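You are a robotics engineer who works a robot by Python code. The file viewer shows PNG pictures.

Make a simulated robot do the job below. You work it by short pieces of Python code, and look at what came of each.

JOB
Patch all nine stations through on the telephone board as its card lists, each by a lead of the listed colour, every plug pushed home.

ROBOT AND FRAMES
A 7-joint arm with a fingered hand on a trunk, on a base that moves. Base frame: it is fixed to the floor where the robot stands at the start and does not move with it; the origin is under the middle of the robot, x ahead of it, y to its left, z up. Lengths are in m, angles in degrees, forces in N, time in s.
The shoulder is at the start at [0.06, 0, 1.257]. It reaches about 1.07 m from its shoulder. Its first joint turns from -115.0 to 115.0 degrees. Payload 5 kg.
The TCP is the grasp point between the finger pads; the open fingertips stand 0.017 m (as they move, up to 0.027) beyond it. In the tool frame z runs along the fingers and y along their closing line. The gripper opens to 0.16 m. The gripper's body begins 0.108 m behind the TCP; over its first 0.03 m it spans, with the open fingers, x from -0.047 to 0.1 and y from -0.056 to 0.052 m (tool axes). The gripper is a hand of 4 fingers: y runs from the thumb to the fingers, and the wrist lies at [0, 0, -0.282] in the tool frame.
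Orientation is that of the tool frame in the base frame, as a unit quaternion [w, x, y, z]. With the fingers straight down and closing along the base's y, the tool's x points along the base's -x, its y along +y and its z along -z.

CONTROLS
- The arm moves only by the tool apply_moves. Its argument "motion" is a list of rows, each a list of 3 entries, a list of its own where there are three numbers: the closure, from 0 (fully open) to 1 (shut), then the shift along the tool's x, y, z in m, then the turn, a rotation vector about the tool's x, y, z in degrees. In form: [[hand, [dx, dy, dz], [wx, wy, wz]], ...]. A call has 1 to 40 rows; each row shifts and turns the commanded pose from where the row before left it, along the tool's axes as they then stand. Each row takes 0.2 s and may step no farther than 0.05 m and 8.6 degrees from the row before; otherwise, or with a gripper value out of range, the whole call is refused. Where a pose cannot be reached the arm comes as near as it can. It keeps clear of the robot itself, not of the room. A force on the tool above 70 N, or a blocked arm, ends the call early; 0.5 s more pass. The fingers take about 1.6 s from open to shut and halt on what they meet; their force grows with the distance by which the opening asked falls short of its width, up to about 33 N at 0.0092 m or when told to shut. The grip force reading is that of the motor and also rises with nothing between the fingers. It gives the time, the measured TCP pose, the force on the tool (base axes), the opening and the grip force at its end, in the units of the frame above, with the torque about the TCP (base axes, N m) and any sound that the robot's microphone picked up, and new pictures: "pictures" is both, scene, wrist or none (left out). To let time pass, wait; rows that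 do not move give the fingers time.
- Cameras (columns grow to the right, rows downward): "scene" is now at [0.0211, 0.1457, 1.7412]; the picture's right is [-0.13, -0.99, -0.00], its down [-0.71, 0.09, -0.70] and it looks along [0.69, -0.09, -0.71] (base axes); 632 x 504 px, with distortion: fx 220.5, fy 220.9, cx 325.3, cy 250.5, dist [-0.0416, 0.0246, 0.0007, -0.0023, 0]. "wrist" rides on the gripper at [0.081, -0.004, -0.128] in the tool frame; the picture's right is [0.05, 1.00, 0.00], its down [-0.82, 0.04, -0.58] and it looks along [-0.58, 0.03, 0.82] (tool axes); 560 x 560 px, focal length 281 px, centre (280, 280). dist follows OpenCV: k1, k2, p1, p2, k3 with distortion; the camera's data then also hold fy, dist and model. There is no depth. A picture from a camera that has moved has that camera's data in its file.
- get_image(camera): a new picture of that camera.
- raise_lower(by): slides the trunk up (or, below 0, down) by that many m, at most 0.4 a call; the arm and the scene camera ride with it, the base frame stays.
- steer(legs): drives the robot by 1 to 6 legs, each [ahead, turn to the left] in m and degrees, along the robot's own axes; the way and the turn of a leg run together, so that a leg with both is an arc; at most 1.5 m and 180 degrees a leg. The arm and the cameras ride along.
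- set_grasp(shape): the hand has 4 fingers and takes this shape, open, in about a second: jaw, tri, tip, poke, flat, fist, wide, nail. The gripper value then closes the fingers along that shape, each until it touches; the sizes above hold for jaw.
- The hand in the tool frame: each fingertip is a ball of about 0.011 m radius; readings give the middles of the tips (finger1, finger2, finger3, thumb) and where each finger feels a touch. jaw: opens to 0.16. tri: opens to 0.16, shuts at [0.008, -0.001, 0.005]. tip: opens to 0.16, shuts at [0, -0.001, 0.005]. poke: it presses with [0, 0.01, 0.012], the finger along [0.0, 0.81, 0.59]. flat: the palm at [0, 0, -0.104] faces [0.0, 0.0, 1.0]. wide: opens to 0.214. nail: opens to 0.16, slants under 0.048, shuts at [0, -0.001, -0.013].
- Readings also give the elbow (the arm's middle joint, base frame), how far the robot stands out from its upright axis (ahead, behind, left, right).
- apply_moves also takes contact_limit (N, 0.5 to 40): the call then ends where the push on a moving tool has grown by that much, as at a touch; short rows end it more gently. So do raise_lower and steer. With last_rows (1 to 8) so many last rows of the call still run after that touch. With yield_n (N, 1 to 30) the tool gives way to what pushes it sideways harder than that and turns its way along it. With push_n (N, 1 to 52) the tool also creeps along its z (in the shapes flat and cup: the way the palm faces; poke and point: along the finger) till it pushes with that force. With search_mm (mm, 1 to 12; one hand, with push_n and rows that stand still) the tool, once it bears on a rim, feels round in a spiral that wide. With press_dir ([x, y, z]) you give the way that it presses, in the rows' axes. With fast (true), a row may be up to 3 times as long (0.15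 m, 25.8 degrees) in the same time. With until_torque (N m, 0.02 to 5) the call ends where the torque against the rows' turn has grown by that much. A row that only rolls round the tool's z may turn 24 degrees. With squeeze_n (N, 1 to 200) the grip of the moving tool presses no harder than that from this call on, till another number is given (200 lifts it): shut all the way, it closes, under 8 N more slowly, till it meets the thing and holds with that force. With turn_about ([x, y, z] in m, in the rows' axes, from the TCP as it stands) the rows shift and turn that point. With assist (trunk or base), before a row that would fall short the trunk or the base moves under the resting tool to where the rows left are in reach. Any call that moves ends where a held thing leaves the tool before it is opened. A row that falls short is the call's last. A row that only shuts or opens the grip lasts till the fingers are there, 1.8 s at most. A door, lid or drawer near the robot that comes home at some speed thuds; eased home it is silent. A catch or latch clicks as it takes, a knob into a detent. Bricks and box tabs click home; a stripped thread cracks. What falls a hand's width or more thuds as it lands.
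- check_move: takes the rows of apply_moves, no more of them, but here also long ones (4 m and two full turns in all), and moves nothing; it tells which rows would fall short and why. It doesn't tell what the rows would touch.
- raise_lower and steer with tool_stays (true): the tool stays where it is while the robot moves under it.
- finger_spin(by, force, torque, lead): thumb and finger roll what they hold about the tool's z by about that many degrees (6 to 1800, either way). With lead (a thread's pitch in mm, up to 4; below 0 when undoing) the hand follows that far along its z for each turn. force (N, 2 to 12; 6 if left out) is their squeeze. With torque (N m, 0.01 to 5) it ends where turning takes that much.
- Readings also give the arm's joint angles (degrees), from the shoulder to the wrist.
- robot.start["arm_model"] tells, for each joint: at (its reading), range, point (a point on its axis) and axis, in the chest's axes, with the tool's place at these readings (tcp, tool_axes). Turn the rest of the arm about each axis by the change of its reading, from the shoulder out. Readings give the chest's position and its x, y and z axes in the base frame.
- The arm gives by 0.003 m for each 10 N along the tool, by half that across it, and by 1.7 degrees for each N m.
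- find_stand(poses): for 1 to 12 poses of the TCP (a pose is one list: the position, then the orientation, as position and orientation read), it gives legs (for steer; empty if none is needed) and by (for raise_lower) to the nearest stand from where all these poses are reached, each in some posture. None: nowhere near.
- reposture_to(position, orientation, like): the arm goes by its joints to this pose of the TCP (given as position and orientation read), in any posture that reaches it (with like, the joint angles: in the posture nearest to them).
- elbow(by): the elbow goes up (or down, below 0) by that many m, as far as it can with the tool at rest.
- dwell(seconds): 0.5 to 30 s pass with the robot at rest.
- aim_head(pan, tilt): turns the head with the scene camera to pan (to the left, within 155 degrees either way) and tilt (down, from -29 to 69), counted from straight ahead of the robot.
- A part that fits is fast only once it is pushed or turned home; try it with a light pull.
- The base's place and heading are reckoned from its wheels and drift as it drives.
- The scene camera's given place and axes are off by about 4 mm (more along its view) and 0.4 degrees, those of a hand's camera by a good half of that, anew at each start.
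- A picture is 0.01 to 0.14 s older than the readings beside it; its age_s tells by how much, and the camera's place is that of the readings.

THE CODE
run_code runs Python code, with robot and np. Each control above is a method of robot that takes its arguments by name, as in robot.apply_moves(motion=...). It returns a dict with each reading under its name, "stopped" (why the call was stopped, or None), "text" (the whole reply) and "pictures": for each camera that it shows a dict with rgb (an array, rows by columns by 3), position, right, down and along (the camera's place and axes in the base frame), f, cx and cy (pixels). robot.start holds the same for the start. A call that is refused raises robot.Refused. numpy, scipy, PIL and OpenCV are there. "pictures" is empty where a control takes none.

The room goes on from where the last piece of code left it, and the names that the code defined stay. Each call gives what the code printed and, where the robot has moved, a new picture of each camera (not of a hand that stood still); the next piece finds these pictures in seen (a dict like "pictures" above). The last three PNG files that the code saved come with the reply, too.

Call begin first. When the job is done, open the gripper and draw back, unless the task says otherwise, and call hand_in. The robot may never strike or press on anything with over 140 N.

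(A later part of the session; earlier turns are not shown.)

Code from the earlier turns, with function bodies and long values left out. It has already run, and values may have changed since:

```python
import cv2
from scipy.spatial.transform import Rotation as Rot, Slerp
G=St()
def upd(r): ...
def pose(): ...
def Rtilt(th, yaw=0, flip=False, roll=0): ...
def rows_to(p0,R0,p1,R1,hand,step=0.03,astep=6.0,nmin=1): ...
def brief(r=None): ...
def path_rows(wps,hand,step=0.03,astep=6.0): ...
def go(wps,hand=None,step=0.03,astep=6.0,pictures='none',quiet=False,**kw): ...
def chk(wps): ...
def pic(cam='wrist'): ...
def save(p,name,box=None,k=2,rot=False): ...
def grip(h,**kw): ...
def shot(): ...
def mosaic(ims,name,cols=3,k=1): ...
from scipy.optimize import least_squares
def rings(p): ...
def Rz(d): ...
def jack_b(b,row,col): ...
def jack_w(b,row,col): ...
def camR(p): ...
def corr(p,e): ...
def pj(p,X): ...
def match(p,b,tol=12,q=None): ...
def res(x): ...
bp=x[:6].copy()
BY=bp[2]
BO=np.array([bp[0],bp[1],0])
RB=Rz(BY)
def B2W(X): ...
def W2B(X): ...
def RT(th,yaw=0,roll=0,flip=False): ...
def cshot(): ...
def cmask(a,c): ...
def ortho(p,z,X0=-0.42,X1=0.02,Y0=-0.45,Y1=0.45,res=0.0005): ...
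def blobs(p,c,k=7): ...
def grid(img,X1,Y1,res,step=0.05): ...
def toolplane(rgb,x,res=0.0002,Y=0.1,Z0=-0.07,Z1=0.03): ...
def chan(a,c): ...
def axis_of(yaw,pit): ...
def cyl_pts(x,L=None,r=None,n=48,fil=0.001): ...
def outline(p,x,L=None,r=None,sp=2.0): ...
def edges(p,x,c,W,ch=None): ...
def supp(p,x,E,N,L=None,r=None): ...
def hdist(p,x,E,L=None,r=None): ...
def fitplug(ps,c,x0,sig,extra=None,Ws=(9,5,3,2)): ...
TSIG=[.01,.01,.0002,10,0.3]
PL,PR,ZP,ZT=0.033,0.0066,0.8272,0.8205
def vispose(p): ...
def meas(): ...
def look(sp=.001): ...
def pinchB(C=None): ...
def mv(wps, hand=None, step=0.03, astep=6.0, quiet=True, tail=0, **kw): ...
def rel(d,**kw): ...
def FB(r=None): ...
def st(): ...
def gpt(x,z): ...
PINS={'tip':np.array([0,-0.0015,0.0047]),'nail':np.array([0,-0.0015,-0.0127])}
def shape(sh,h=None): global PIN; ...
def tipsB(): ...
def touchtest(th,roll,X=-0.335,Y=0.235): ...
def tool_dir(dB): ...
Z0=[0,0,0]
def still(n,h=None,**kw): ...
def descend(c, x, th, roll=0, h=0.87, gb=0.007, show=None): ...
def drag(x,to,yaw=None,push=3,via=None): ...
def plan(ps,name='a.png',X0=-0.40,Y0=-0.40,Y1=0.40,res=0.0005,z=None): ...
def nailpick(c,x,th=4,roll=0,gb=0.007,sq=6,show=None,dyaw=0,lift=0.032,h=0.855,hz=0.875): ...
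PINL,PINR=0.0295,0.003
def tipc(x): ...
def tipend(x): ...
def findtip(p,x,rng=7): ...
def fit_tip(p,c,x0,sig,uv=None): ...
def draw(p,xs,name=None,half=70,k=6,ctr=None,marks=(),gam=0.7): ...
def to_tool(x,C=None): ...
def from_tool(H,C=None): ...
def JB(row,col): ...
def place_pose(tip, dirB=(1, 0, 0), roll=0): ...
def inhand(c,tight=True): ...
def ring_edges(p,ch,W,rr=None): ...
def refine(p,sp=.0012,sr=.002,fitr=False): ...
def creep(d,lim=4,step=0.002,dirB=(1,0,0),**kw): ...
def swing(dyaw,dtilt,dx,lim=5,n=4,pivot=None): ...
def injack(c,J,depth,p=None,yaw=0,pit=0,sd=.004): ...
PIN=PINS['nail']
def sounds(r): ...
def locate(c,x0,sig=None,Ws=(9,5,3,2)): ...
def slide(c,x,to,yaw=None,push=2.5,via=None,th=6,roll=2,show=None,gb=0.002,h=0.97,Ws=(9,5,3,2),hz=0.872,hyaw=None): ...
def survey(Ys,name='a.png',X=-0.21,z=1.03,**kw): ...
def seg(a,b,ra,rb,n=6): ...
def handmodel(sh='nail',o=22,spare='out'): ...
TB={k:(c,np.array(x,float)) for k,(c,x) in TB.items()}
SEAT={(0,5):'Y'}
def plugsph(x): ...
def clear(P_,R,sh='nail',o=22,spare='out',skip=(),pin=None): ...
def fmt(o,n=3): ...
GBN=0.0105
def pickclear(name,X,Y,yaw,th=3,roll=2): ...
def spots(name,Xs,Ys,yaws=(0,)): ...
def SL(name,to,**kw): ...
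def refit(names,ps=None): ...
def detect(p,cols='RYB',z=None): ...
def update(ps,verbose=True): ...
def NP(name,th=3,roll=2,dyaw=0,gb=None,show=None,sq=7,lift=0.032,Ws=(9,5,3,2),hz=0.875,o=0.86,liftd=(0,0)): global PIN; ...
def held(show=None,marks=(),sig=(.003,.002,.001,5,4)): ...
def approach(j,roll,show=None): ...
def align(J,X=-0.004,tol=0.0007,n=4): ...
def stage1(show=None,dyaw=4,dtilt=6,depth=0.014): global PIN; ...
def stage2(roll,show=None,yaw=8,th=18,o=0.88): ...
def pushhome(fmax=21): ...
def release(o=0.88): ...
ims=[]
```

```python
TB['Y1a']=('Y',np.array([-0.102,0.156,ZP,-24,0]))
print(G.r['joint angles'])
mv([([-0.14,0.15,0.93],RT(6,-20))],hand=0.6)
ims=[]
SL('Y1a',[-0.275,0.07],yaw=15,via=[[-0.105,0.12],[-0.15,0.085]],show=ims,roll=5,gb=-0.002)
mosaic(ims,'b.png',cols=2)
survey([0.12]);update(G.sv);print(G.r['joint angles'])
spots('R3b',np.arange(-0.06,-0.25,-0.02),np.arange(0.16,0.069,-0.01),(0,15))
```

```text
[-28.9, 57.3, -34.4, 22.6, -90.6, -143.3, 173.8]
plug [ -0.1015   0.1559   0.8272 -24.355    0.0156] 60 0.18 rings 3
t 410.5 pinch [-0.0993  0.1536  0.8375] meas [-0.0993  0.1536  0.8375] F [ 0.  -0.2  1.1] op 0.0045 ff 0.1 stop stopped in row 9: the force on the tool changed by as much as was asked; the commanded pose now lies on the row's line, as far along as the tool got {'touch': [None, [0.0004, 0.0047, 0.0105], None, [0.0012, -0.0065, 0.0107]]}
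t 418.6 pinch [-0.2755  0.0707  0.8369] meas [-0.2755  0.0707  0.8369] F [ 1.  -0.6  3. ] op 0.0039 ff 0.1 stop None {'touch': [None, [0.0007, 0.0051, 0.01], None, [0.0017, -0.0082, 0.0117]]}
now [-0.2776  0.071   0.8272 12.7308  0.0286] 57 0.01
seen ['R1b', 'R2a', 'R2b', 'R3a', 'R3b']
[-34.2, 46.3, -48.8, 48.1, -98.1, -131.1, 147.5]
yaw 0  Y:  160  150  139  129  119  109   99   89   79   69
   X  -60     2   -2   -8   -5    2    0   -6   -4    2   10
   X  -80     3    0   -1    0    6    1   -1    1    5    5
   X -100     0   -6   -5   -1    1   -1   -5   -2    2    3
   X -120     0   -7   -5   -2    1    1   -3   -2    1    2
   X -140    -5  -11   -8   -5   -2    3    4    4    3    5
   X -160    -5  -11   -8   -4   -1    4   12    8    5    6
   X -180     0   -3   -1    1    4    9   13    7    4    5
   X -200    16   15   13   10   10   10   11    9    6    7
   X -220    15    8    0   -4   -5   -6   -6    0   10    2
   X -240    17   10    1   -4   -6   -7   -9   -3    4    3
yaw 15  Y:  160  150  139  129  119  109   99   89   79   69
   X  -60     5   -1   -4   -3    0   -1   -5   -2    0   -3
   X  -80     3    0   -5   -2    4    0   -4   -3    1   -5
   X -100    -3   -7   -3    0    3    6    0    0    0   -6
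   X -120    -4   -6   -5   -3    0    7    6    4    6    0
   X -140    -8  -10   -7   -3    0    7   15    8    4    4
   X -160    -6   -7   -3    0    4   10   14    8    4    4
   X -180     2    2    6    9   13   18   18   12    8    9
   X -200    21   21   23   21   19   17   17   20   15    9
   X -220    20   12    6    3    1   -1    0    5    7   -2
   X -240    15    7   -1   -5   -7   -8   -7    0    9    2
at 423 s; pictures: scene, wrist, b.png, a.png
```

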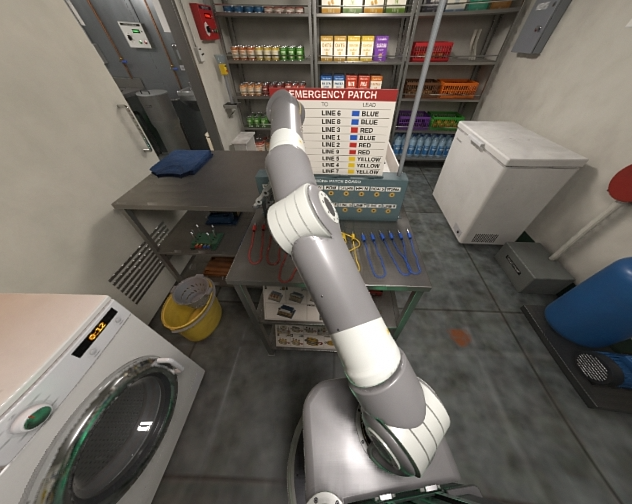

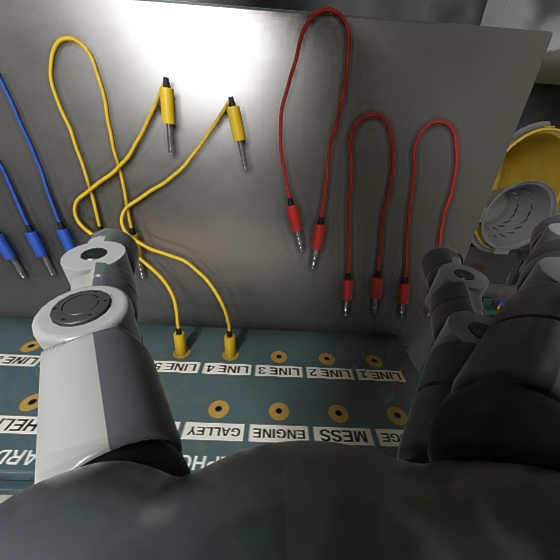

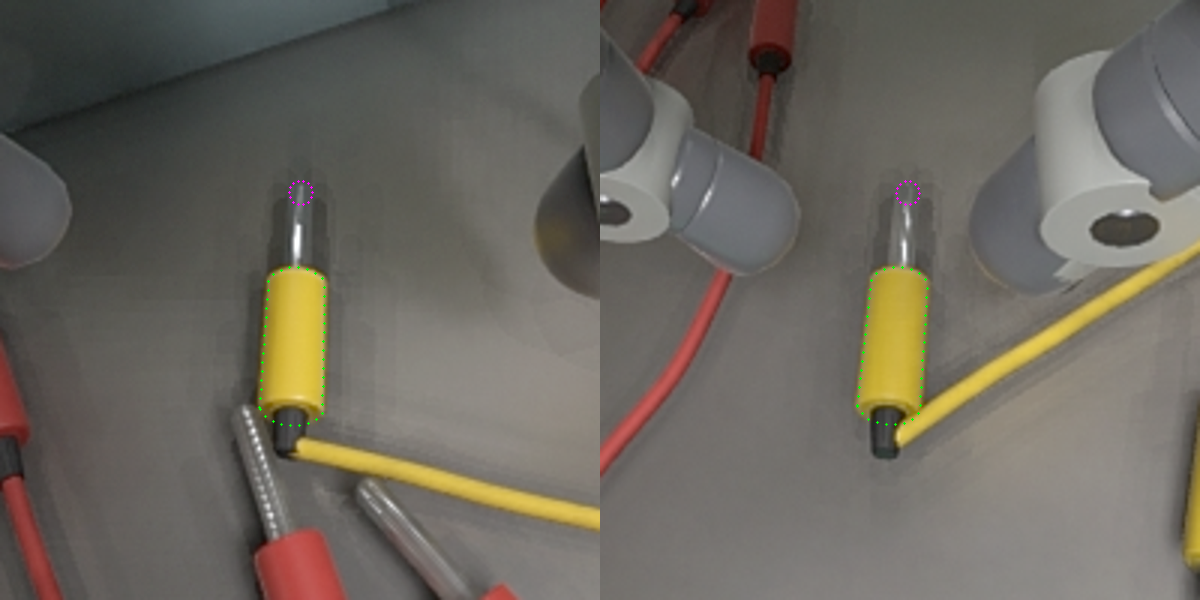

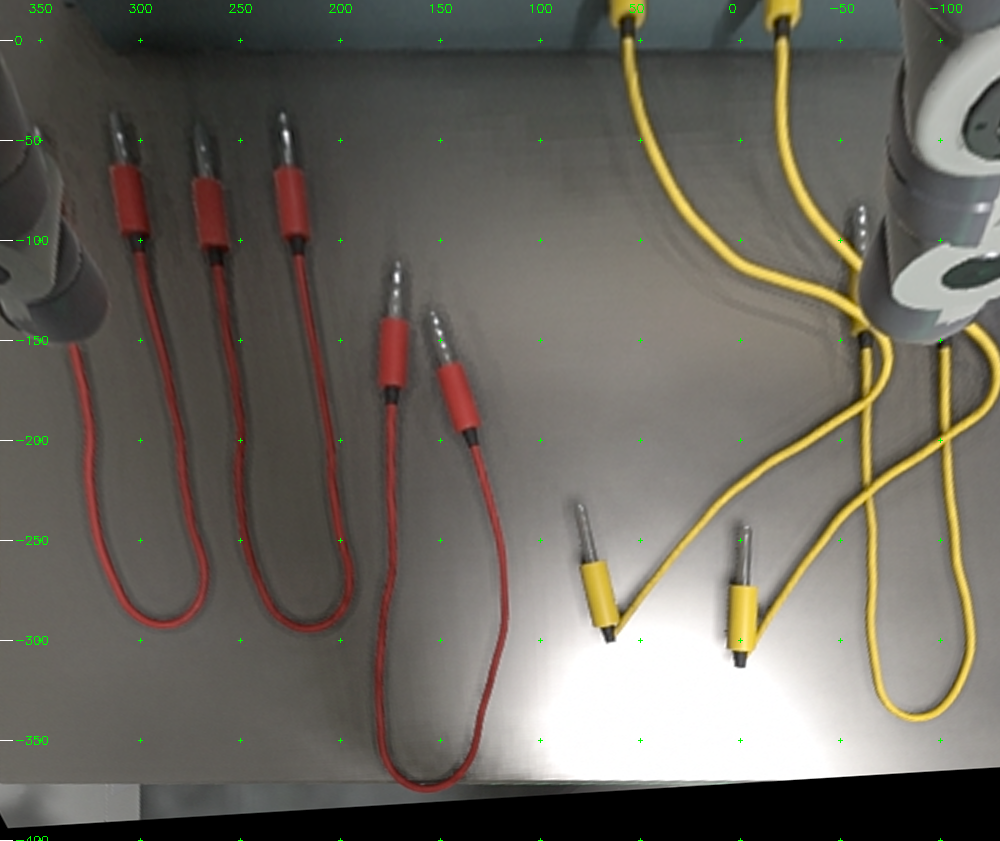

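```python
mv([([-0.26,0.0,1.02],RT(15))],hand=0.0,step=0.04,tail=1);look()
r=upd(robot.raise_lower(by=0.07,tool_stays=True));brief()
r=upd(robot.steer(legs=[[0.12,0]],tool_stays=True));brief();print(r['robot x, y, heading'],r['elbow'])
def rereg(poses):
    global bp,BY,BO,RB
    G.off=np.zeros(3);G.C=meas();S=[]
    for P_,R in poses:
        mv([(P_,R)],step=0.04,tail=2);p=cshot();p['rings']=rings(p);S.append(p)
    M=[match(p,bp,tol=14) for p in S];print([len(m) for m in M])
    def f(y):
        b=bp.copy();b[:3]+=y[:3];o=[]
        for i,(p,m) in enumerate(zip(S,M)):
            n=y[3+6*i:9+6*i]
            if m: o.append(((pj(corr(p,n),[jack_w(b,*j) for j,_ in m])-np.array([u for _,u in m]))/0.25).ravel())
            o.append(n/np.array([.0007]*3+[.002]*3))
        return np.concatenate(o)
    y=least_squares(f,np.zeros(3+6*len(S)),x_scale=1e-3).x;print('shift',y[:3],y[3:].reshape(-1,6)*1000)
    bp[:3]+=y[:3];BY=bp[2];BO=np.array([bp[0],bp[1],0]);RB=Rz(BY);look()
rereg([([-0.15,0,1.0],RT(25)),([-0.13,0.15,1.0],RT(20)),([-0.13,-0.15,1.0],RT(20))])
print(G.p['nm'],G.p['dn']*1000,G.r['joint angles'],G.r['elbow'])
```

```text
t 426.2 pos [0.4451, 0.0593, 1.0227] F [0.2, -0.3, 0.3] op 0.1587 ff 0.0 stop None J [-72.2, 31.3, -82.5, 107.1, -125.3, -67.1, 96.4]
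t 429.2 pos [0.445, 0.0609, 1.0223] F [-0.2, 0.5, -0.2] op 0.1587 ff 0.0 stop None J [-105.5, 31.2, -112.3, 126.0, -127.7, -65.1, 94.3]
[-0.0304, 0.0044, 0.2] [0.0147, 0.1906, 1.3964]
[11, 8, 10]
shift [0.0015 0.002  0.1402] [[-0.1554 -0.0089  0.3332  0.2006  0.2709 -0.0746]
 [ 0.1396  0.2556  0.1588 -1.0547  0.7649  1.2528]
 [ 0.0052  0.4226 -0.9729 -1.1337  0.5432 -0.5742]]
10 [-0.1846  0.8461 -0.9196 -0.4812  0.8815  0.0053] [-57.3, 26.4, -84.8, 115.4, -122.5, -56.6, 67.8] [0.1552, 0.1288, 1.4077]
at 434 s; pictures: scene, wrist
```

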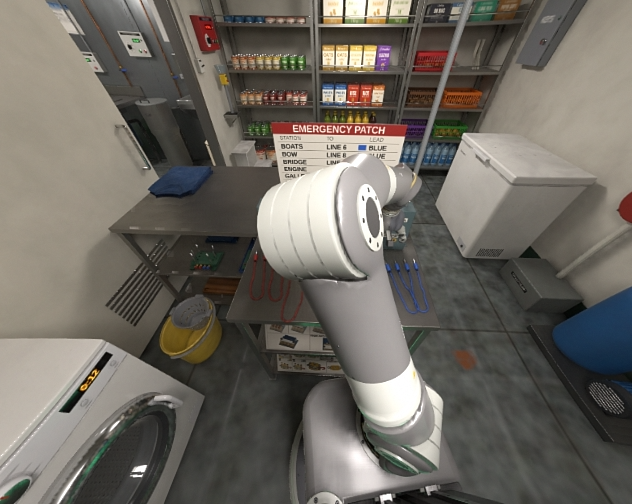

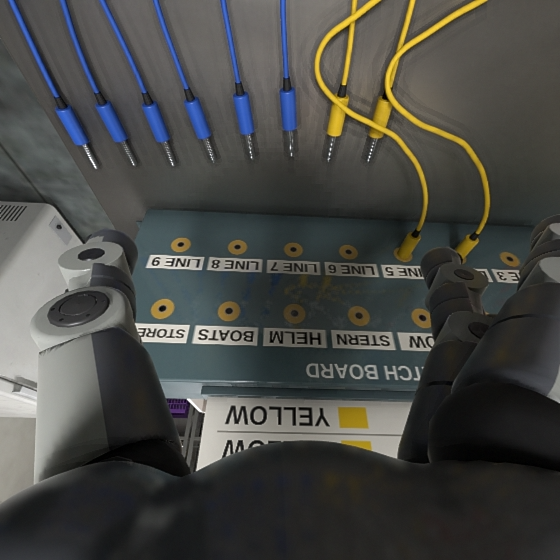

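```python
mv([([-0.19,0.12,0.94],RT(6,15))],hand=0.6,step=0.04)
ims=[]
SL('R3b',[-0.176,0.108],yaw=14,roll=5)
mv([([-0.19,0.12,0.92],RT(0,14))],hand=0.0,tail=1);update([look()])
cl=pickclear('R3b',*TB['R3b'][1][[0,1,3]]);print(fmt(cl))
if cl[0][0]>0.003 and NP('R3b',show=ims):
    held(ims)
    rel([0,0,0.03],step=0.012)
    approach((0,3),-6,ims)
mosaic(ims,'a.png',cols=2)
```

```text
plug [-0.1795  0.141   0.8272 17.6462  0.0329] 60 0.01 rings 4
t 440.8 pinch [-0.183   0.1389  0.8372] meas [-0.183   0.1389  0.8372] F [-0.3  0.6  2.4] op 0.0046 ff 0.0 stop stopped in row 8: the force on the tool changed by as much as was asked; the commanded pose now lies on the row's line, as far along as the tool got {'touch': [None, [0.0004, 0.007, 0.0119], None, None]}
t 443.2 pinch [-0.1775  0.1067  0.8376] meas [-0.1775  0.1067  0.8376] F [-0.4 -0.3  2.5] op 0.0048 ff 0.0 stop None {'touch': [None, [0.0009, 0.0059, 0.0123], None, [0.0006, -0.006, 0.0113]]}
now [-0.1756  0.1072  0.8272  4.828   0.0316] 60 0.01
seen ['R1b', 'R2a', 'R2b', 'R3a', 'R3b', 'Y1a', 'Y3a']
[(13, 'finger', 'R3a'), (20, 'f3', 'R3a'), (33, 'f3', 'R3a')]
plug [-0.1756  0.107   0.8272  5.0716  0.0478] 59 0.0 rings 2
t 453.5 pinch [-0.1832  0.105   0.8316] meas [-0.1832  0.105   0.8316] F [-0.4  0.   1.5] op 0.0224 ff 0.1 stop stopped in row 10: the force on the tool changed by as much as was asked; the commanded pose now lies on the row's line, as far along as the tool got {'touch': [None, None, None, [0.0002, -0.0246, -0.0023]]}
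t 454.4 pinch [-0.1832  0.105   0.8316] meas [-0.1832  0.105   0.8316] F [ 0.  -0.7  2.4] op 0.0223 ff 0.0 stop None {'touch': [None, None, None, [0.0011, -0.0225, -0.0007]]}
t 456.1 pinch [-0.1846  0.1071  0.8336] meas [-0.1846  0.1071  0.8336] F [-0.5  1.8  5.9] op 0.0075 ff 7.1 stop None {'touch': [[0.0304, 0.1112, 0.0042], [-0.0008, 0.0051, -0.0094], [-0.0303, 0.1089, 0.0074], [-0.0011, -0.0082, -0.0107]]}
t 457.5 pinch [-0.1846  0.1071  0.8656] meas [-0.1846  0.1052  0.8633] F [-0.  -0.4 -0.6] op 0.0074 ff 6.9 stop None {'touch': [None, [0.0003, 0.0046, -0.0087], None, [-0.0001, -0.0079, -0.0105]]}
in hand [-0.1758  0.1036  0.8593  4.2653 -1.2267] tip [-0.1299  0.1071  0.8584] n 52 0.18 q 1.93 rings 2 H [-0.008  -0.0032 -0.0085] [-0.997 -0.011  0.072] op 0.0074
in hand [-0.0707  0.1334  0.8789 -2.1355 -6.5171] tip [-0.025   0.1317  0.8737] n 38 0.22 q 1.48 rings 3 H [-0.0094 -0.0028 -0.0087] [-0.98  -0.04   0.194] op 0.0074
tip [-0.0039  0.1313  0.8786] J [0.     0.1322 0.8794] rings 3 27
at 463 s; pictures: scene, wrist, a.png
```

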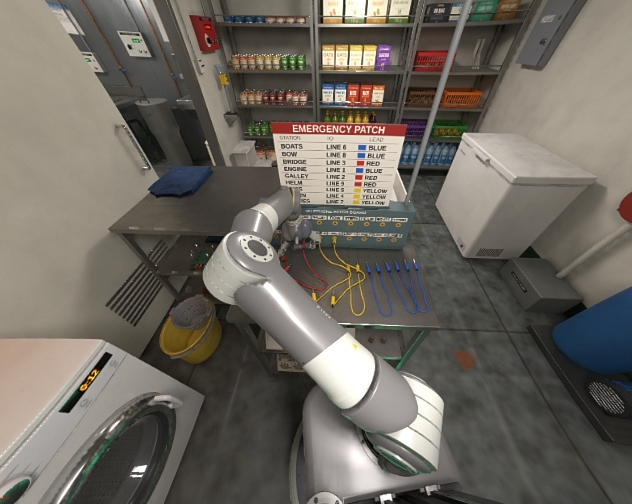

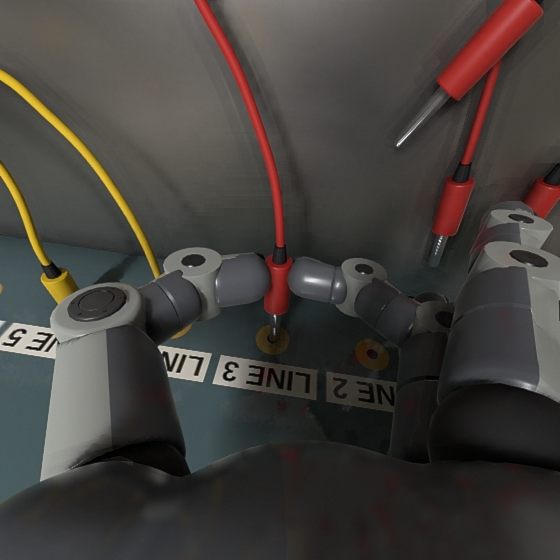

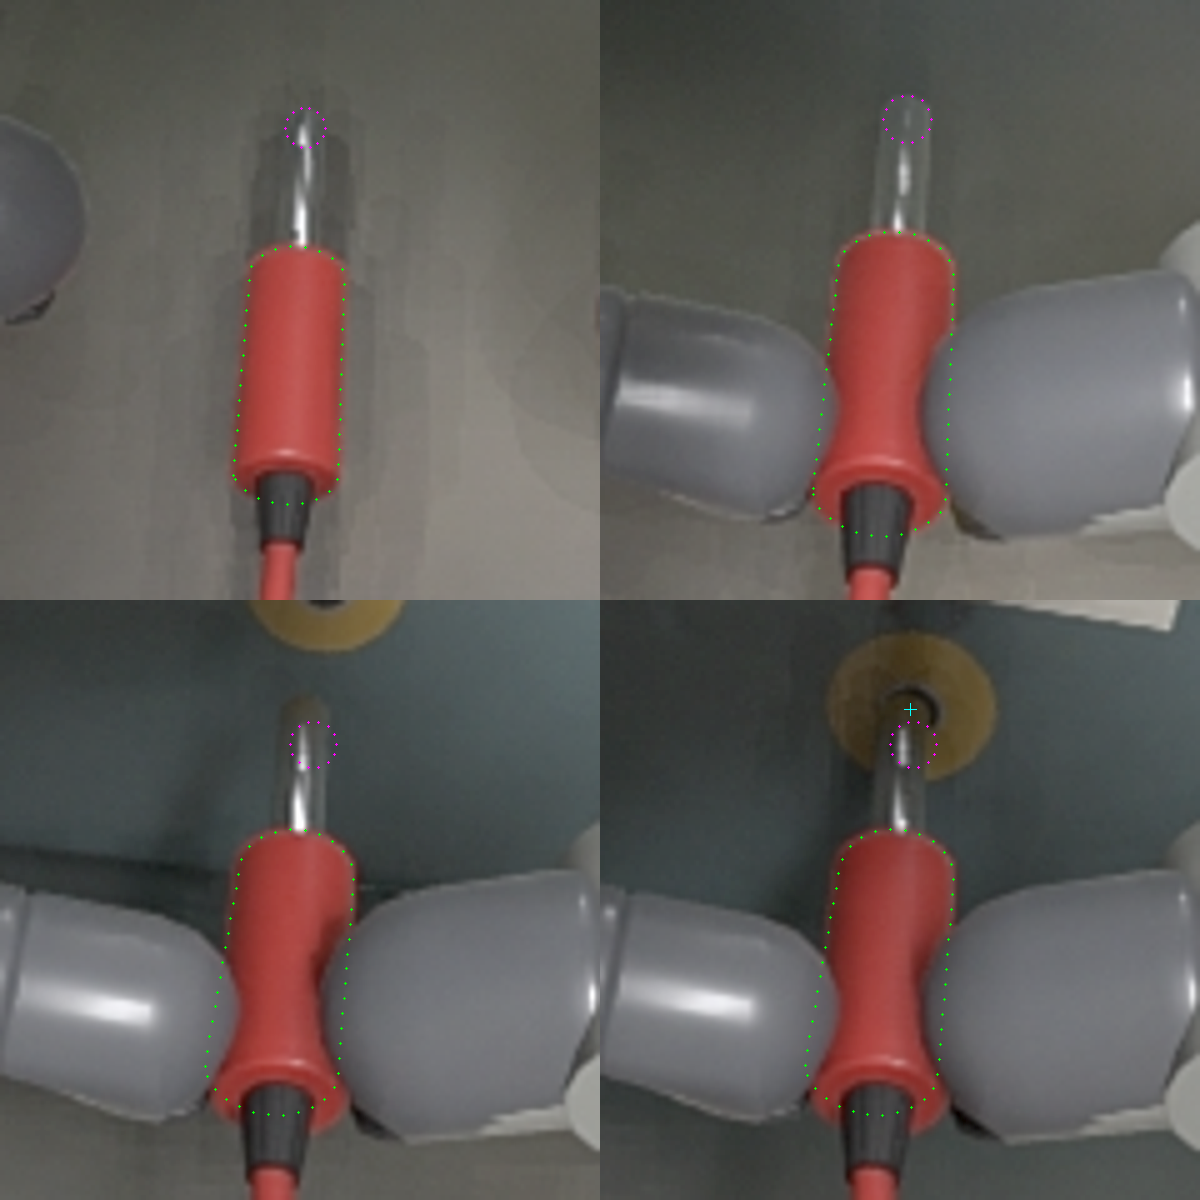

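```python
def bodyref(p,c):
    x0=from_tool(G.H,vispose(p));x,i=fitplug(p,c,x0,[.002,.002,.0005,4,1.5],Ws=(5,3,2))
    a=axis_of(x[3],x[4]);return pj(p,B2W([x[:3]-a*PL/2,x[:3]+a*PL/2])),i
def held(show=None,marks=(),sig=(.003,.002,.001,5,4),track=False,uv=None):
    c=G.held[1];p=look();same=False
    if track:
        b,i=bodyref(p,c);d=np.abs(b-G.ref).max();same=d<0.9;print('body shift px',(b-G.ref).round(1).ravel(),'n',i['n'])
    if same: x=from_tool(G.H)
    else:
        x=fit_tip(p,c,from_tool(G.H),list(sig),uv=uv);G.H=to_tool(x);G.ref=bodyref(p,c)[0]
        print('in hand',x.round(4),'n',G.fit['n'],round(G.fit['med'],2),'q',round(float(G.fit['q']),2),'rings',p['nm'],'H',G.H[0].round(4),G.H[1].round(3),'op',G.r['opening'])
    if show is not None: show.append(draw(p,[x],half=60,k=5,marks=marks))
    return x
def approach(j,roll,show=None):
    J=JB(*j);G.j=j
    mv([place_pose(J+[-0.026,0,0],roll=roll)],step=0.012,astep=3,tail=1)
    held(show,[J],track=True)
    mv([place_pose(J+[-0.006,0,0],roll=roll)],step=0.006,astep=3,tail=2)
    p=look();x=from_tool(G.H);print('tip',tipend(x).round(4),'J',J.round(4),'rings',p['nm'],p['ne'])
    if show is not None: show.append(draw(p,[x],half=60,k=5,marks=[J]))
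    G.roll=roll
a=np.array([-0.997,-0.011,0.072]);G.H=(np.array([-0.008,-0.0032,-0.0089]),a/np.linalg.norm(a))
rel([-0.012,0,0],step=0.006);G.ref=bodyref(look(),'R')[0]
ims=[];approach((0,3),-6,ims);mosaic(ims,'a.png',cols=2)
```

```text
body shift px [ 0.   0.1 -0.1  0. ] n 50
tip [-0.0053  0.1328  0.88  ] J [0.     0.1322 0.8794] rings 3 44
at 466 s; pictures: scene, wrist, a.png
```

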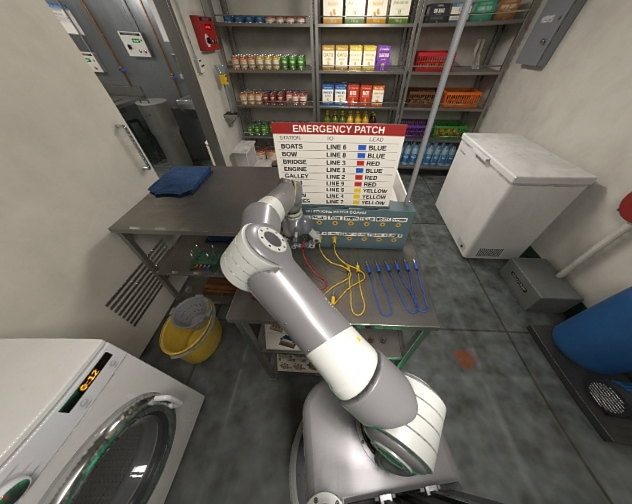

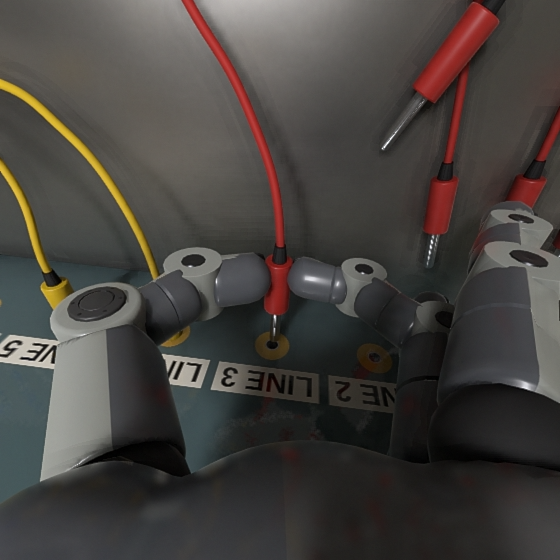

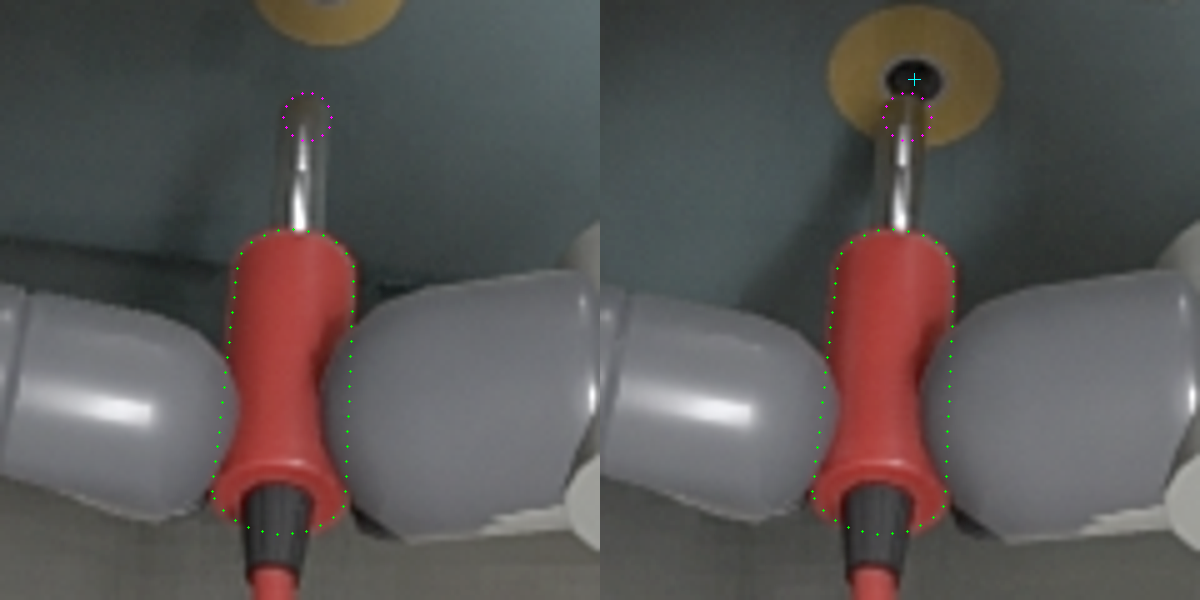

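```python
def finish(roll,sv=None,**kw):
    ims=[];ok=False
    if stage1(ims):
        ok=stage2(roll,ims,**kw)
    mosaic(ims,'b.png',cols=5,k=0.6)
    if ok:
        release();print('HOME',G.j,G.held)
        if sv is not None: survey(sv);update(G.sv)
    return ok
def survey(Ys,name='a.png',X=-0.21,z=1.03,**kw):
    ps=[]
    if pinchB()[2]<0.93: rel([0,0,0.93-pinchB()[2]]) if pinchB()[0]<-0.1 else mv([([-0.1,pinchB()[1],0.94],None)])
    if pinchB()[0]>-0.12: mv([([-0.13,pinchB()[1],max(pinchB()[2],0.96)],None)])
    for Y in Ys:
        mv([([X,Y,z],RT(-8,8 if Y>0.1 else 0))],hand=0.0,step=0.04,tail=2);ps.append(look())
    plan(ps,name,Y0=max(-0.4,min(Ys)-0.25),Y1=min(0.4,max(Ys)+0.25),**kw);G.sv=ps
finish(-6,[0.18])
```

```text
aligned [-3.3 -0.6  0.1] [ 0.1 -0.2] rings 3 1
fed [ 4.8 -0.5  0. ] F [-0.1 -0.4  0.6] [None, [0.0007, 0.0057, -0.0091], None, [-0.0001, -0.0081, -0.0107]]
t 472.2 pinch [-0.038   0.1322  0.8791] meas [-0.0391  0.1322  0.88  ] F [-5.2 -1.6  0.9] op 0.0059 ff 14.8 stop None {'touch': [None, [0.0012, 0.0049, -0.0105], None, [0.0008, -0.0075, -0.0111]]}
in jack: depth 16.6 yaw 0.7 pitch 4.3 n 45 0.3 centre [-0.0292  0.1319  0.8773] pinch [-0.0389  0.1325  0.8798]
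in jack: depth 15.4 yaw 0.5 pitch 0.6 n 68 0.25 centre [-0.0306  0.132   0.8792] pinch [-0.0397  0.1341  0.8832]
at boot [ 0.2 -0.5  0.3] rings 2 F [0.1 0.2 0.1] None
t 478.5 pinch [-0.0543  0.1317  0.88  ] meas [-0.0545  0.1313  0.8803] F [-0.7 -0.5  0.2] op 0.0014 ff 22.2 stop None {'touch': [None, [-0.0005, 0.0023, -0.0129], None, [-0.0047, -0.0072, -0.0119]]}
push -53.2:-6 -53.3:-11 -49.7:-12 -47.2:-10 -43.3:-10 -40.6:-12*snap -40.0:-17 -39.8:-20 F [-19.6  -1.3   0. ] op 0.0017 [None, [-0.0005, 0.0013, -0.0137], None, [-0.007, -0.008, -0.012]]
HOME (0, 3) ('R3b', 'R')
R2b -> [-0.083  0.222 12.737]
R3a -> [ -0.151   0.199 -25.308]
seen ['R1a', 'R1b', 'R2a', 'R2b', 'R3a', 'Y3b']
at 491 s; pictures: scene, wrist, b.png, a.png
```

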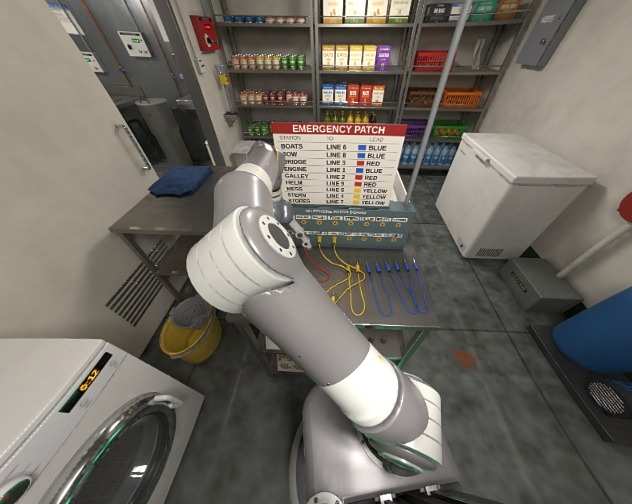

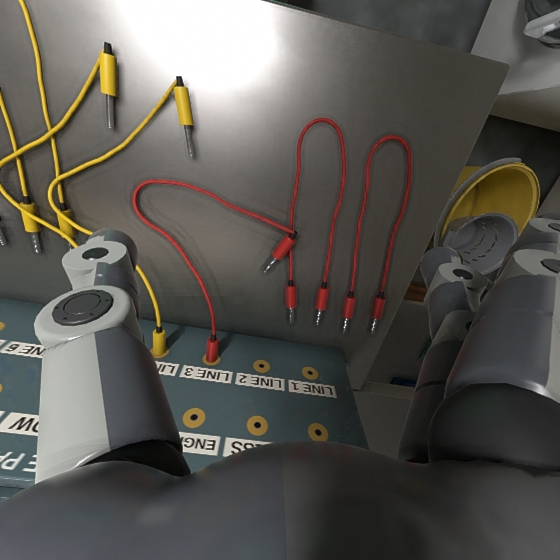

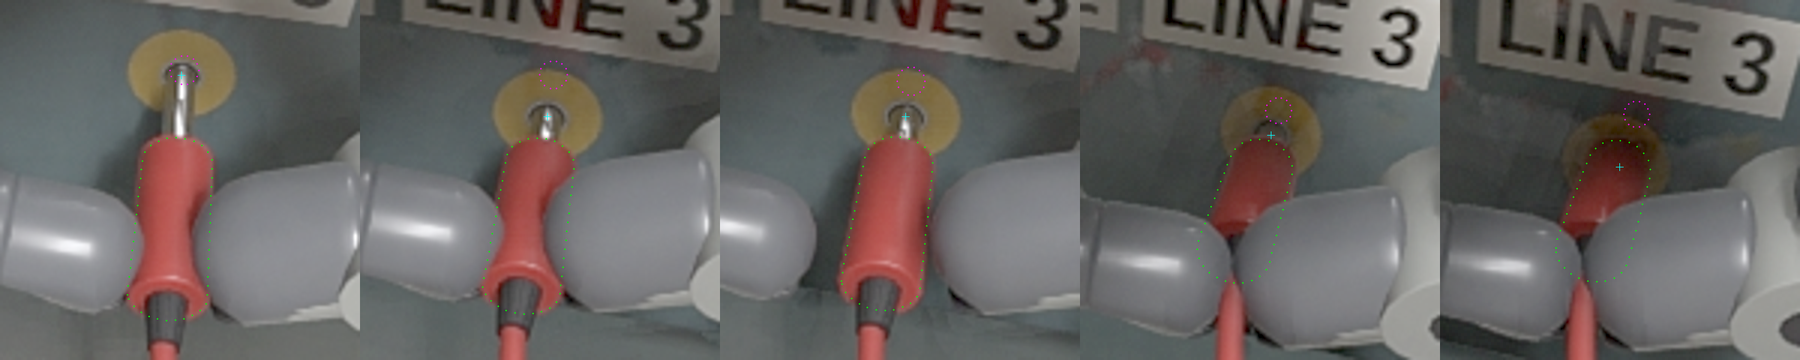

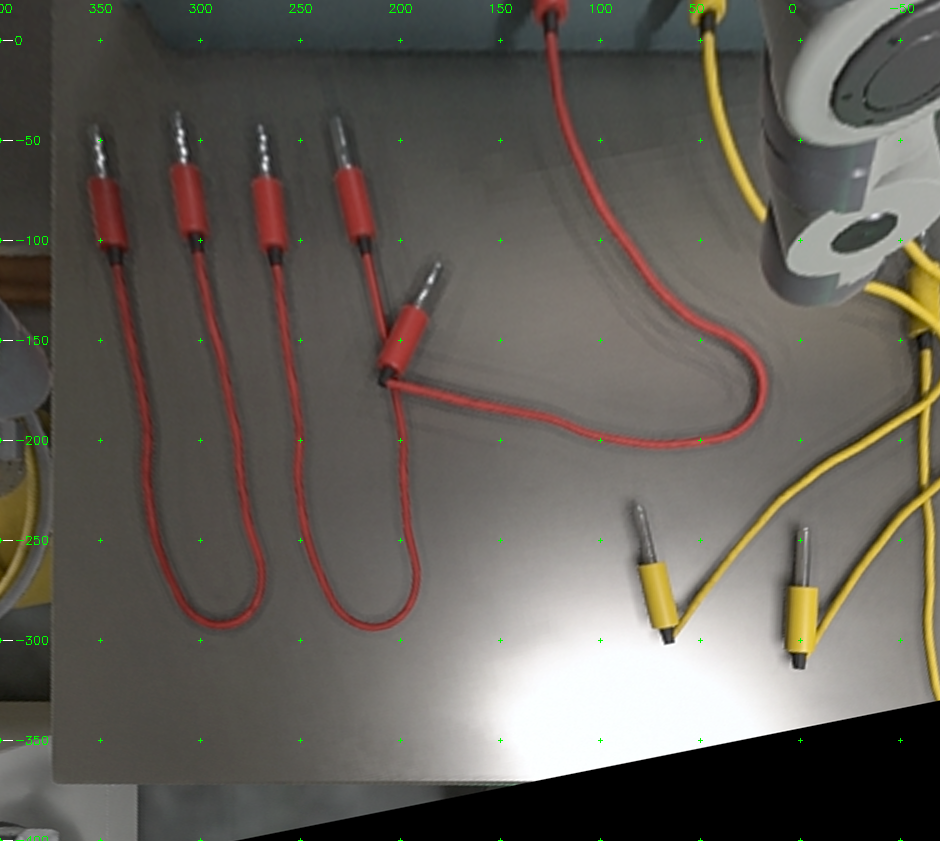

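```python
mv([([-0.17,0.19,0.93],RT(6,-20))],hand=0.6)
SL('R3a',[-0.285,0.145],yaw=10,via=[[-0.148,0.172],[-0.19,0.15]],roll=4,gb=-0.004)
survey([0.18]);update(G.sv)
spots('R2b',np.arange(-0.06,-0.25,-0.02),np.arange(0.23,0.139,-0.01),(0,15))
```

```text
plug [ -0.1502   0.1983   0.8272 -23.0142  -0.0046] 57 0.23 rings 4
t 499.3 pinch [-0.1447  0.1956  0.8379] meas [-0.1447  0.1956  0.8379] F [ 0.8 -0.8  0.9] op 0.0057 ff 0.0 stop stopped in row 9: the force on the tool changed by as much as was asked; the commanded pose now lies on the row's line, as far along as the tool got {'touch': [None, [0.0008, 0.0057, 0.0104], None, [0.0009, -0.0058, 0.0112]]}
t 505.9 pinch [-0.2819  0.1456  0.8374] meas [-0.2819  0.1456  0.8374] F [ 0.8 -0.1  3.3] op 0.0053 ff 2.0 stop None {'touch': [None, [0.0009, 0.0067, 0.0109], None, [-0.0005, -0.0061, 0.0113]]}
now [-0.2863  0.1457  0.8272  8.5474  0.0163] 56 0.04
R2b -> [-0.086  0.222  6.594]
seen ['R1a', 'R1b', 'R2a', 'R2b', 'R3a', 'Y3a', 'Y3b']
yaw 0  Y:  230  220  210  199  189  179  169  159  149  139
   X  -60    -6   -8   -5    2   -1   -5   -3    2   -2   -8
   X  -80    -8   -4   -1    4    0   -2    1    6    0   -1
   X -100    -5   -5    0    5   -1   -5   -1    5   -1   -5
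   X -120     0   -5   -2    4    1   -3   -1    5    0   -5
   X -140     6    1    2    7   10    5    6    9    6    1
   X -160    19   17   17   20   25   23   20   21   19   16
   X -180    37   35   36   38   38   38   37   37   34   31
   X -200    28   23   19   18   18   18   19   22   18   13
   X -220    16    9    2    0    0    0    0    6    8    0
   X -240    14    6   -1   -5   -7   -8   -7    1    9    0
yaw 15  Y:  230  220  210  199  189  179  169  159  149  139
   X  -60    -6   -4   -1   -4   -1   -5   -1    5   -1   -5
   X  -80    -7   -5   -2    4    0   -4   -3    3    0   -5
   X -100    -2    0    0    5    7    1    1    5    4    0
   X -120    13   11   11   14   17   16   11   11   14   10
   X -140    27   29   29   31   32   28   25   25   27   28
   X -160    44   47   48   49   48   45   43   42   44   47
   X -180    56   53   50   48   46   45   45   42   38   35
   X -200    38   34   31   29   26   25   26   26   20   16
   X -220    23   17   12   10    7    5    7   12    6   -1
   X -240    13    5   -1   -5   -7   -8   -4    3    6   -2
at 510 s; pictures: scene, wrist, a.png
```

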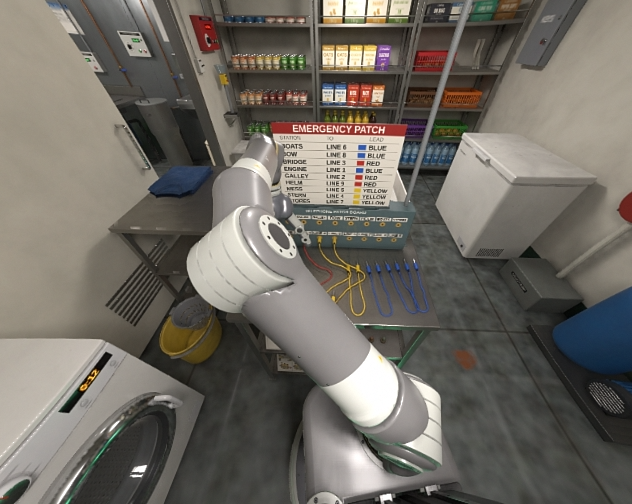

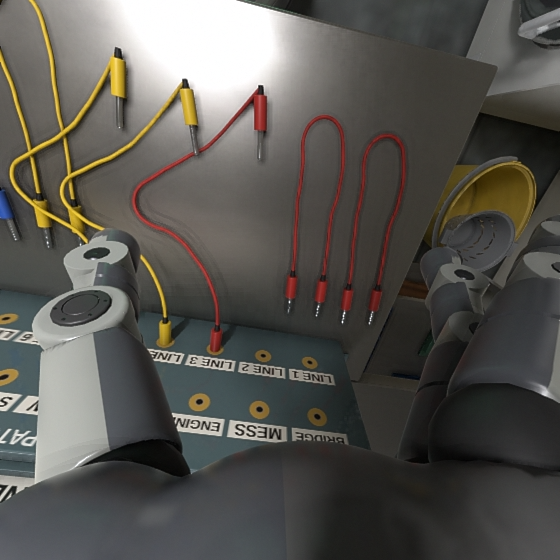

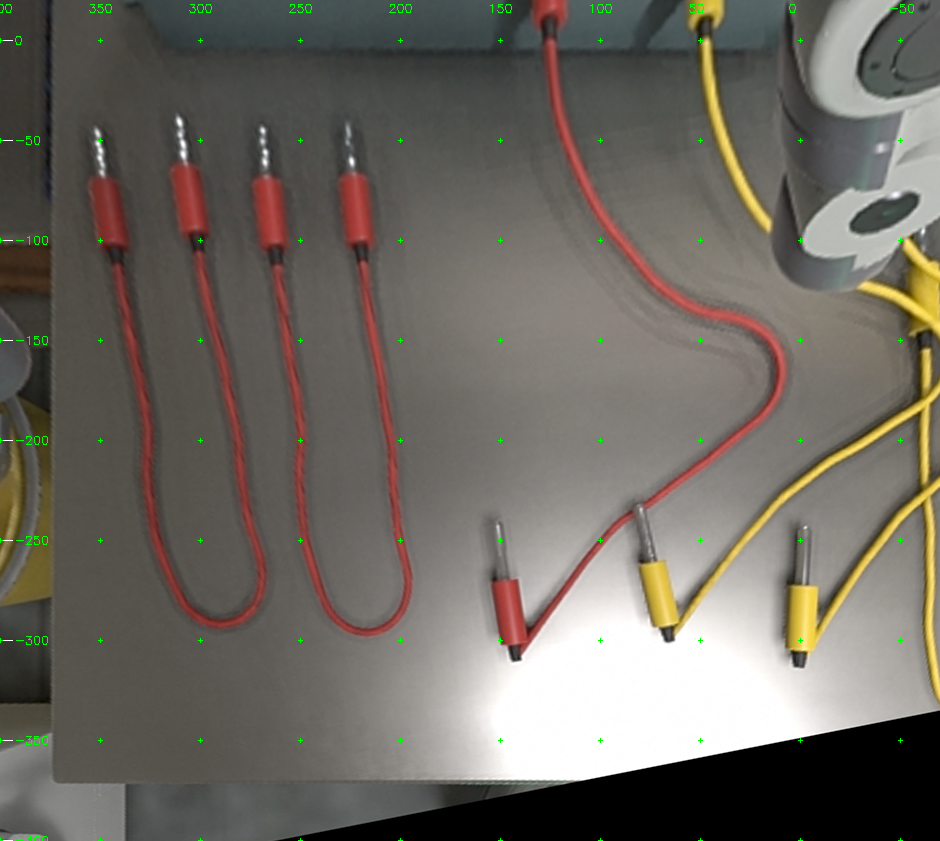

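```python
mv([([-0.13,0.22,0.93],RT(6,6))],hand=0.6)
ims=[]
SL('R2b',[-0.152,0.19],yaw=6,roll=4)
mv([([-0.16,0.20,0.92],RT(0,6))],hand=0.0,tail=1);update([look()])
cl=pickclear('R2b',*TB['R2b'][1][[0,1,3]]);print(fmt(cl))
if cl[0][0]>0.003 and NP('R2b',show=ims):
    held(ims)
    rel([0,0,0.025],step=0.012)
    approach((0,2),-6,ims)
mosaic(ims,'a.png',cols=2)
```

```text
plug [-0.0867  0.222   0.8272  6.337   0.0395] 59 0.02 rings 2
t 516.6 pinch [-0.0884  0.2226  0.839 ] meas [-0.0884  0.2226  0.839 ] F [0.2 0.3 1.5] op 0.0045 ff 0.1 stop stopped in row 9: the force on the tool changed by as much as was asked; the commanded pose now lies on the row's line, as far along as the tool got {'touch': [None, [0.0009, 0.0062, 0.0118], None, [0.0005, -0.0058, 0.0129]]}
t 520.1 pinch [-0.1532  0.1888  0.8379] meas [-0.1532  0.1888  0.8379] F [-0.1  0.7  1.5] op 0.0058 ff 0.1 stop None {'touch': [None, [-0.0001, 0.0062, 0.0114], None, [0.0014, -0.0059, 0.011]]}
now [-0.1513  0.1873  0.8272  6.9017  0.0343] 59 0.01
seen ['R1a', 'R1b', 'R2a', 'R2b']
[(27, 'f3', 'R2a'), (30, 'f3', 'R1b'), (31, 'f3', 'R1b')]
plug [-0.1514  0.1874  0.8272  6.7152  0.0413] 60 0.02 rings 3
t 530.1 pinch [-0.162   0.1869  0.8325] meas [-0.162   0.1869  0.8325] F [0.6 1.1 1.2] op 0.022 ff 0.1 stop stopped in row 9: the force on the tool changed by as much as was asked; the commanded pose now lies on the row's line, as far along as the tool got {'touch': [None, None, None, [0.0007, -0.0246, -0.0022]]}
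t 531.1 pinch [-0.1629  0.1856  0.8308] meas [-0.1629  0.1856  0.8308] F [-0.1  0.6  3.1] op 0.0218 ff 0.1 stop None {'touch': [None, None, None, [0.0018, -0.0228, -0.0014]]}
t 532.5 pinch [-0.1632  0.1862  0.831 ] meas [-0.1632  0.1862  0.831 ] F [-0.7  0.9  2.3] op 0.0086 ff 7.7 stop None {'touch': [[0.031, 0.1146, 0.002], [-0.0003, 0.0044, -0.0097], None, [0.0003, -0.0089, -0.0099]]}
t 533.8 pinch [-0.1632  0.1862  0.863 ] meas [-0.1631  0.1854  0.8625] F [-0.   0.1  0. ] op 0.0076 ff 6.7 stop None {'touch': [None, [0.001, 0.0053, -0.0096], None, [0.0006, -0.008, -0.0109]]}
in hand [-0.1518  0.1857  0.8597  7.2539 -1.0015] n 48 0.19 q 2.02 rings 2 H [-0.0107 -0.003  -0.0084] [-0.997  0.013  0.074] op 0.0076
body shift px [-0.5  0.3  0.2  0.1] n 49
tip [-0.0057  0.1982  0.879 ] J [0.     0.1983 0.8794] rings 3 51
at 538 s; pictures: scene, wrist, a.png
```

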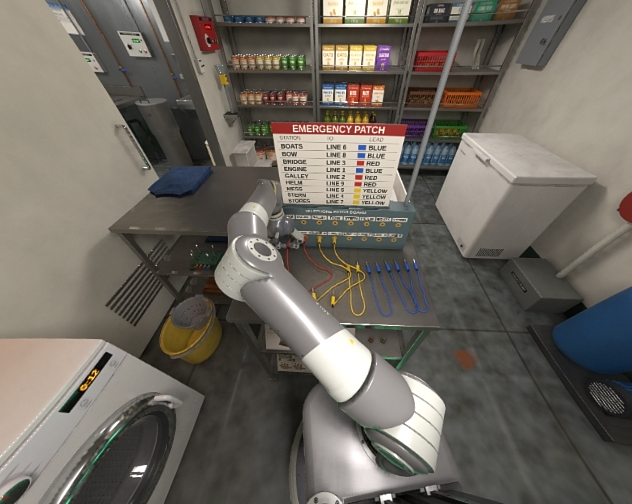

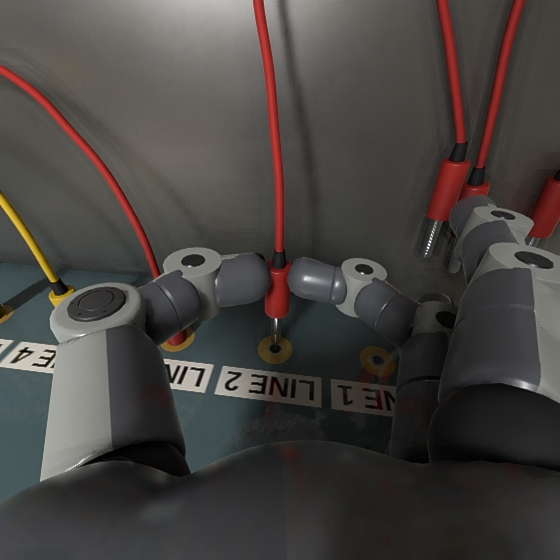

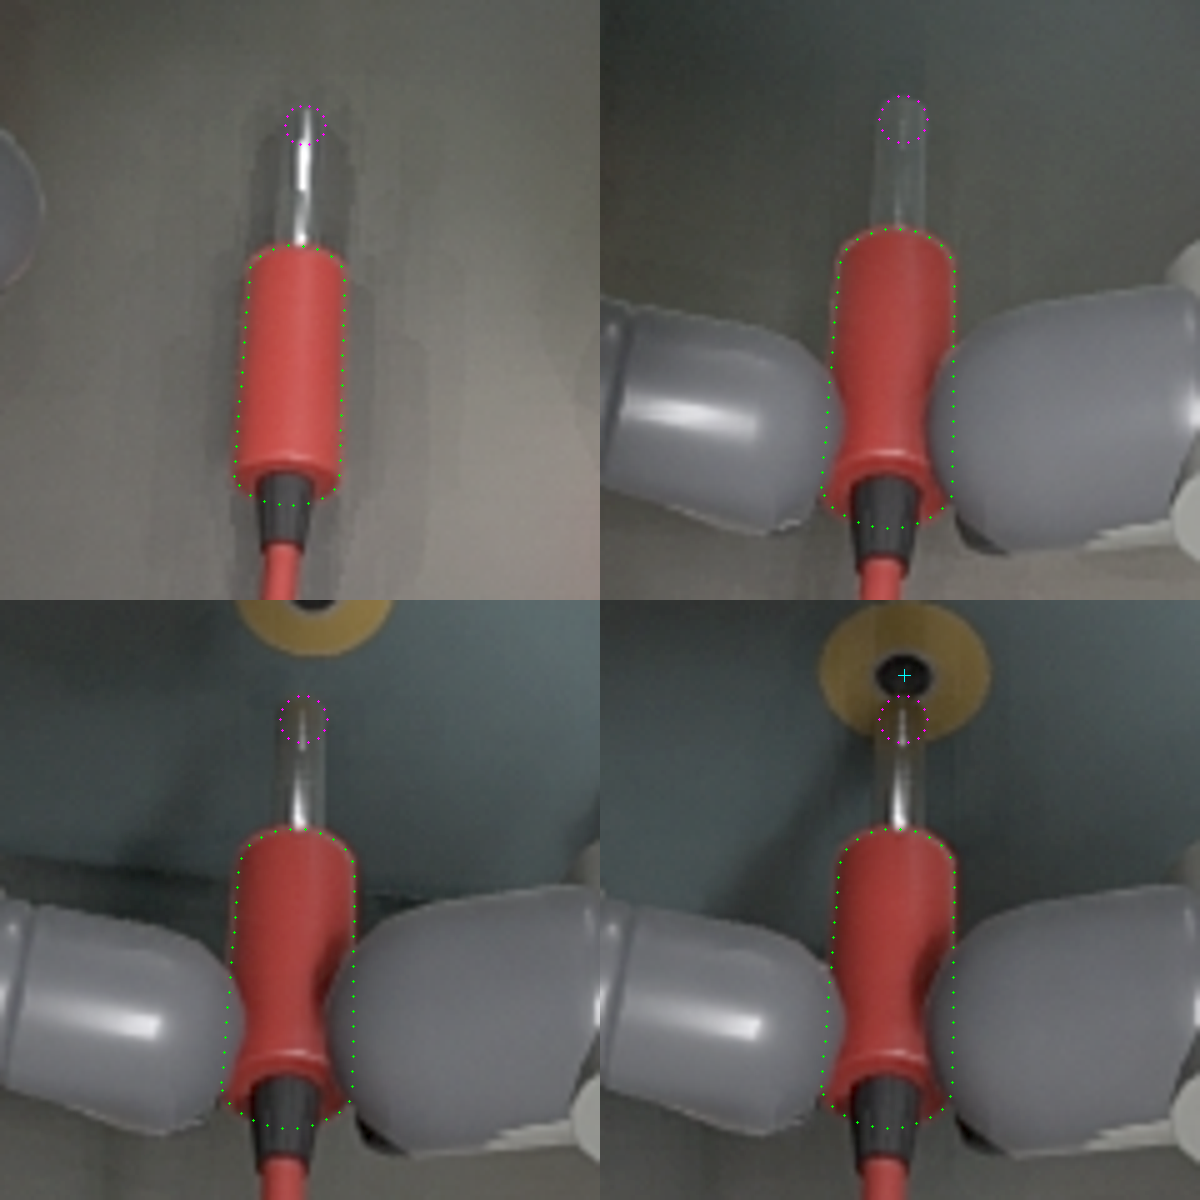

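```python
finish(-6,[0.2])
```

```text
aligned [-5.7 -0.2 -0.4] [-0.2 -0. ] rings 3 0
fed [5.2 0.6 0.1] F [-0.1 -0.6 -0.3] [None, [-0.0002, 0.0057, -0.0099], None, [0.0003, -0.008, -0.0109]]
t 543.1 pinch [-0.0407  0.1998  0.8792] meas [-0.0431  0.2001  0.8796] F [-8.4 -0.7  1.9] op 0.0059 ff 14.8 stop None {'touch': [None, [0.0007, 0.0044, -0.0106], None, [-0.0007, -0.0083, -0.0098]]}
in jack: depth 15.5 yaw -0.3 pitch 5.5 n 40 0.21 centre [-0.0303  0.1985  0.8766] pinch [-0.0432  0.1996  0.88  ]
in jack: depth 15.3 yaw 0.2 pitch 4.1 n 66 0.23 centre [-0.0306  0.1982  0.8773] pinch [-0.0432  0.2007  0.8825]
at boot [ 0.4 -0.   0.7] rings 2 F [ 0.2 -0.3  0. ] None
t 548.8 pinch [-0.0543  0.1983  0.8804] meas [-0.054   0.1977  0.88  ] F [-0.5 -0.4  0. ] op 0.0037 ff 21.9 stop None {'touch': [None, [0.0003, 0.0027, -0.0126], None, [-0.0053, -0.0082, -0.0105]]}
push -52.0:-3 -49.8:-7 -49.2:-10 -46.5:-9 -43.1:-10 -39.7:-11*snap -38.1:-12 -38.0:-16 -37.8:-19 F [-18.7  -3.6   0.4] op 0.004 [None, [-0.0004, 0.0032, -0.0123], None, [-0.0051, -0.0077, -0.0113]]
HOME (0, 2) ('R2b', 'R')
seen ['R1a']
at 562 s; pictures: scene, wrist, b.png, a.png
```

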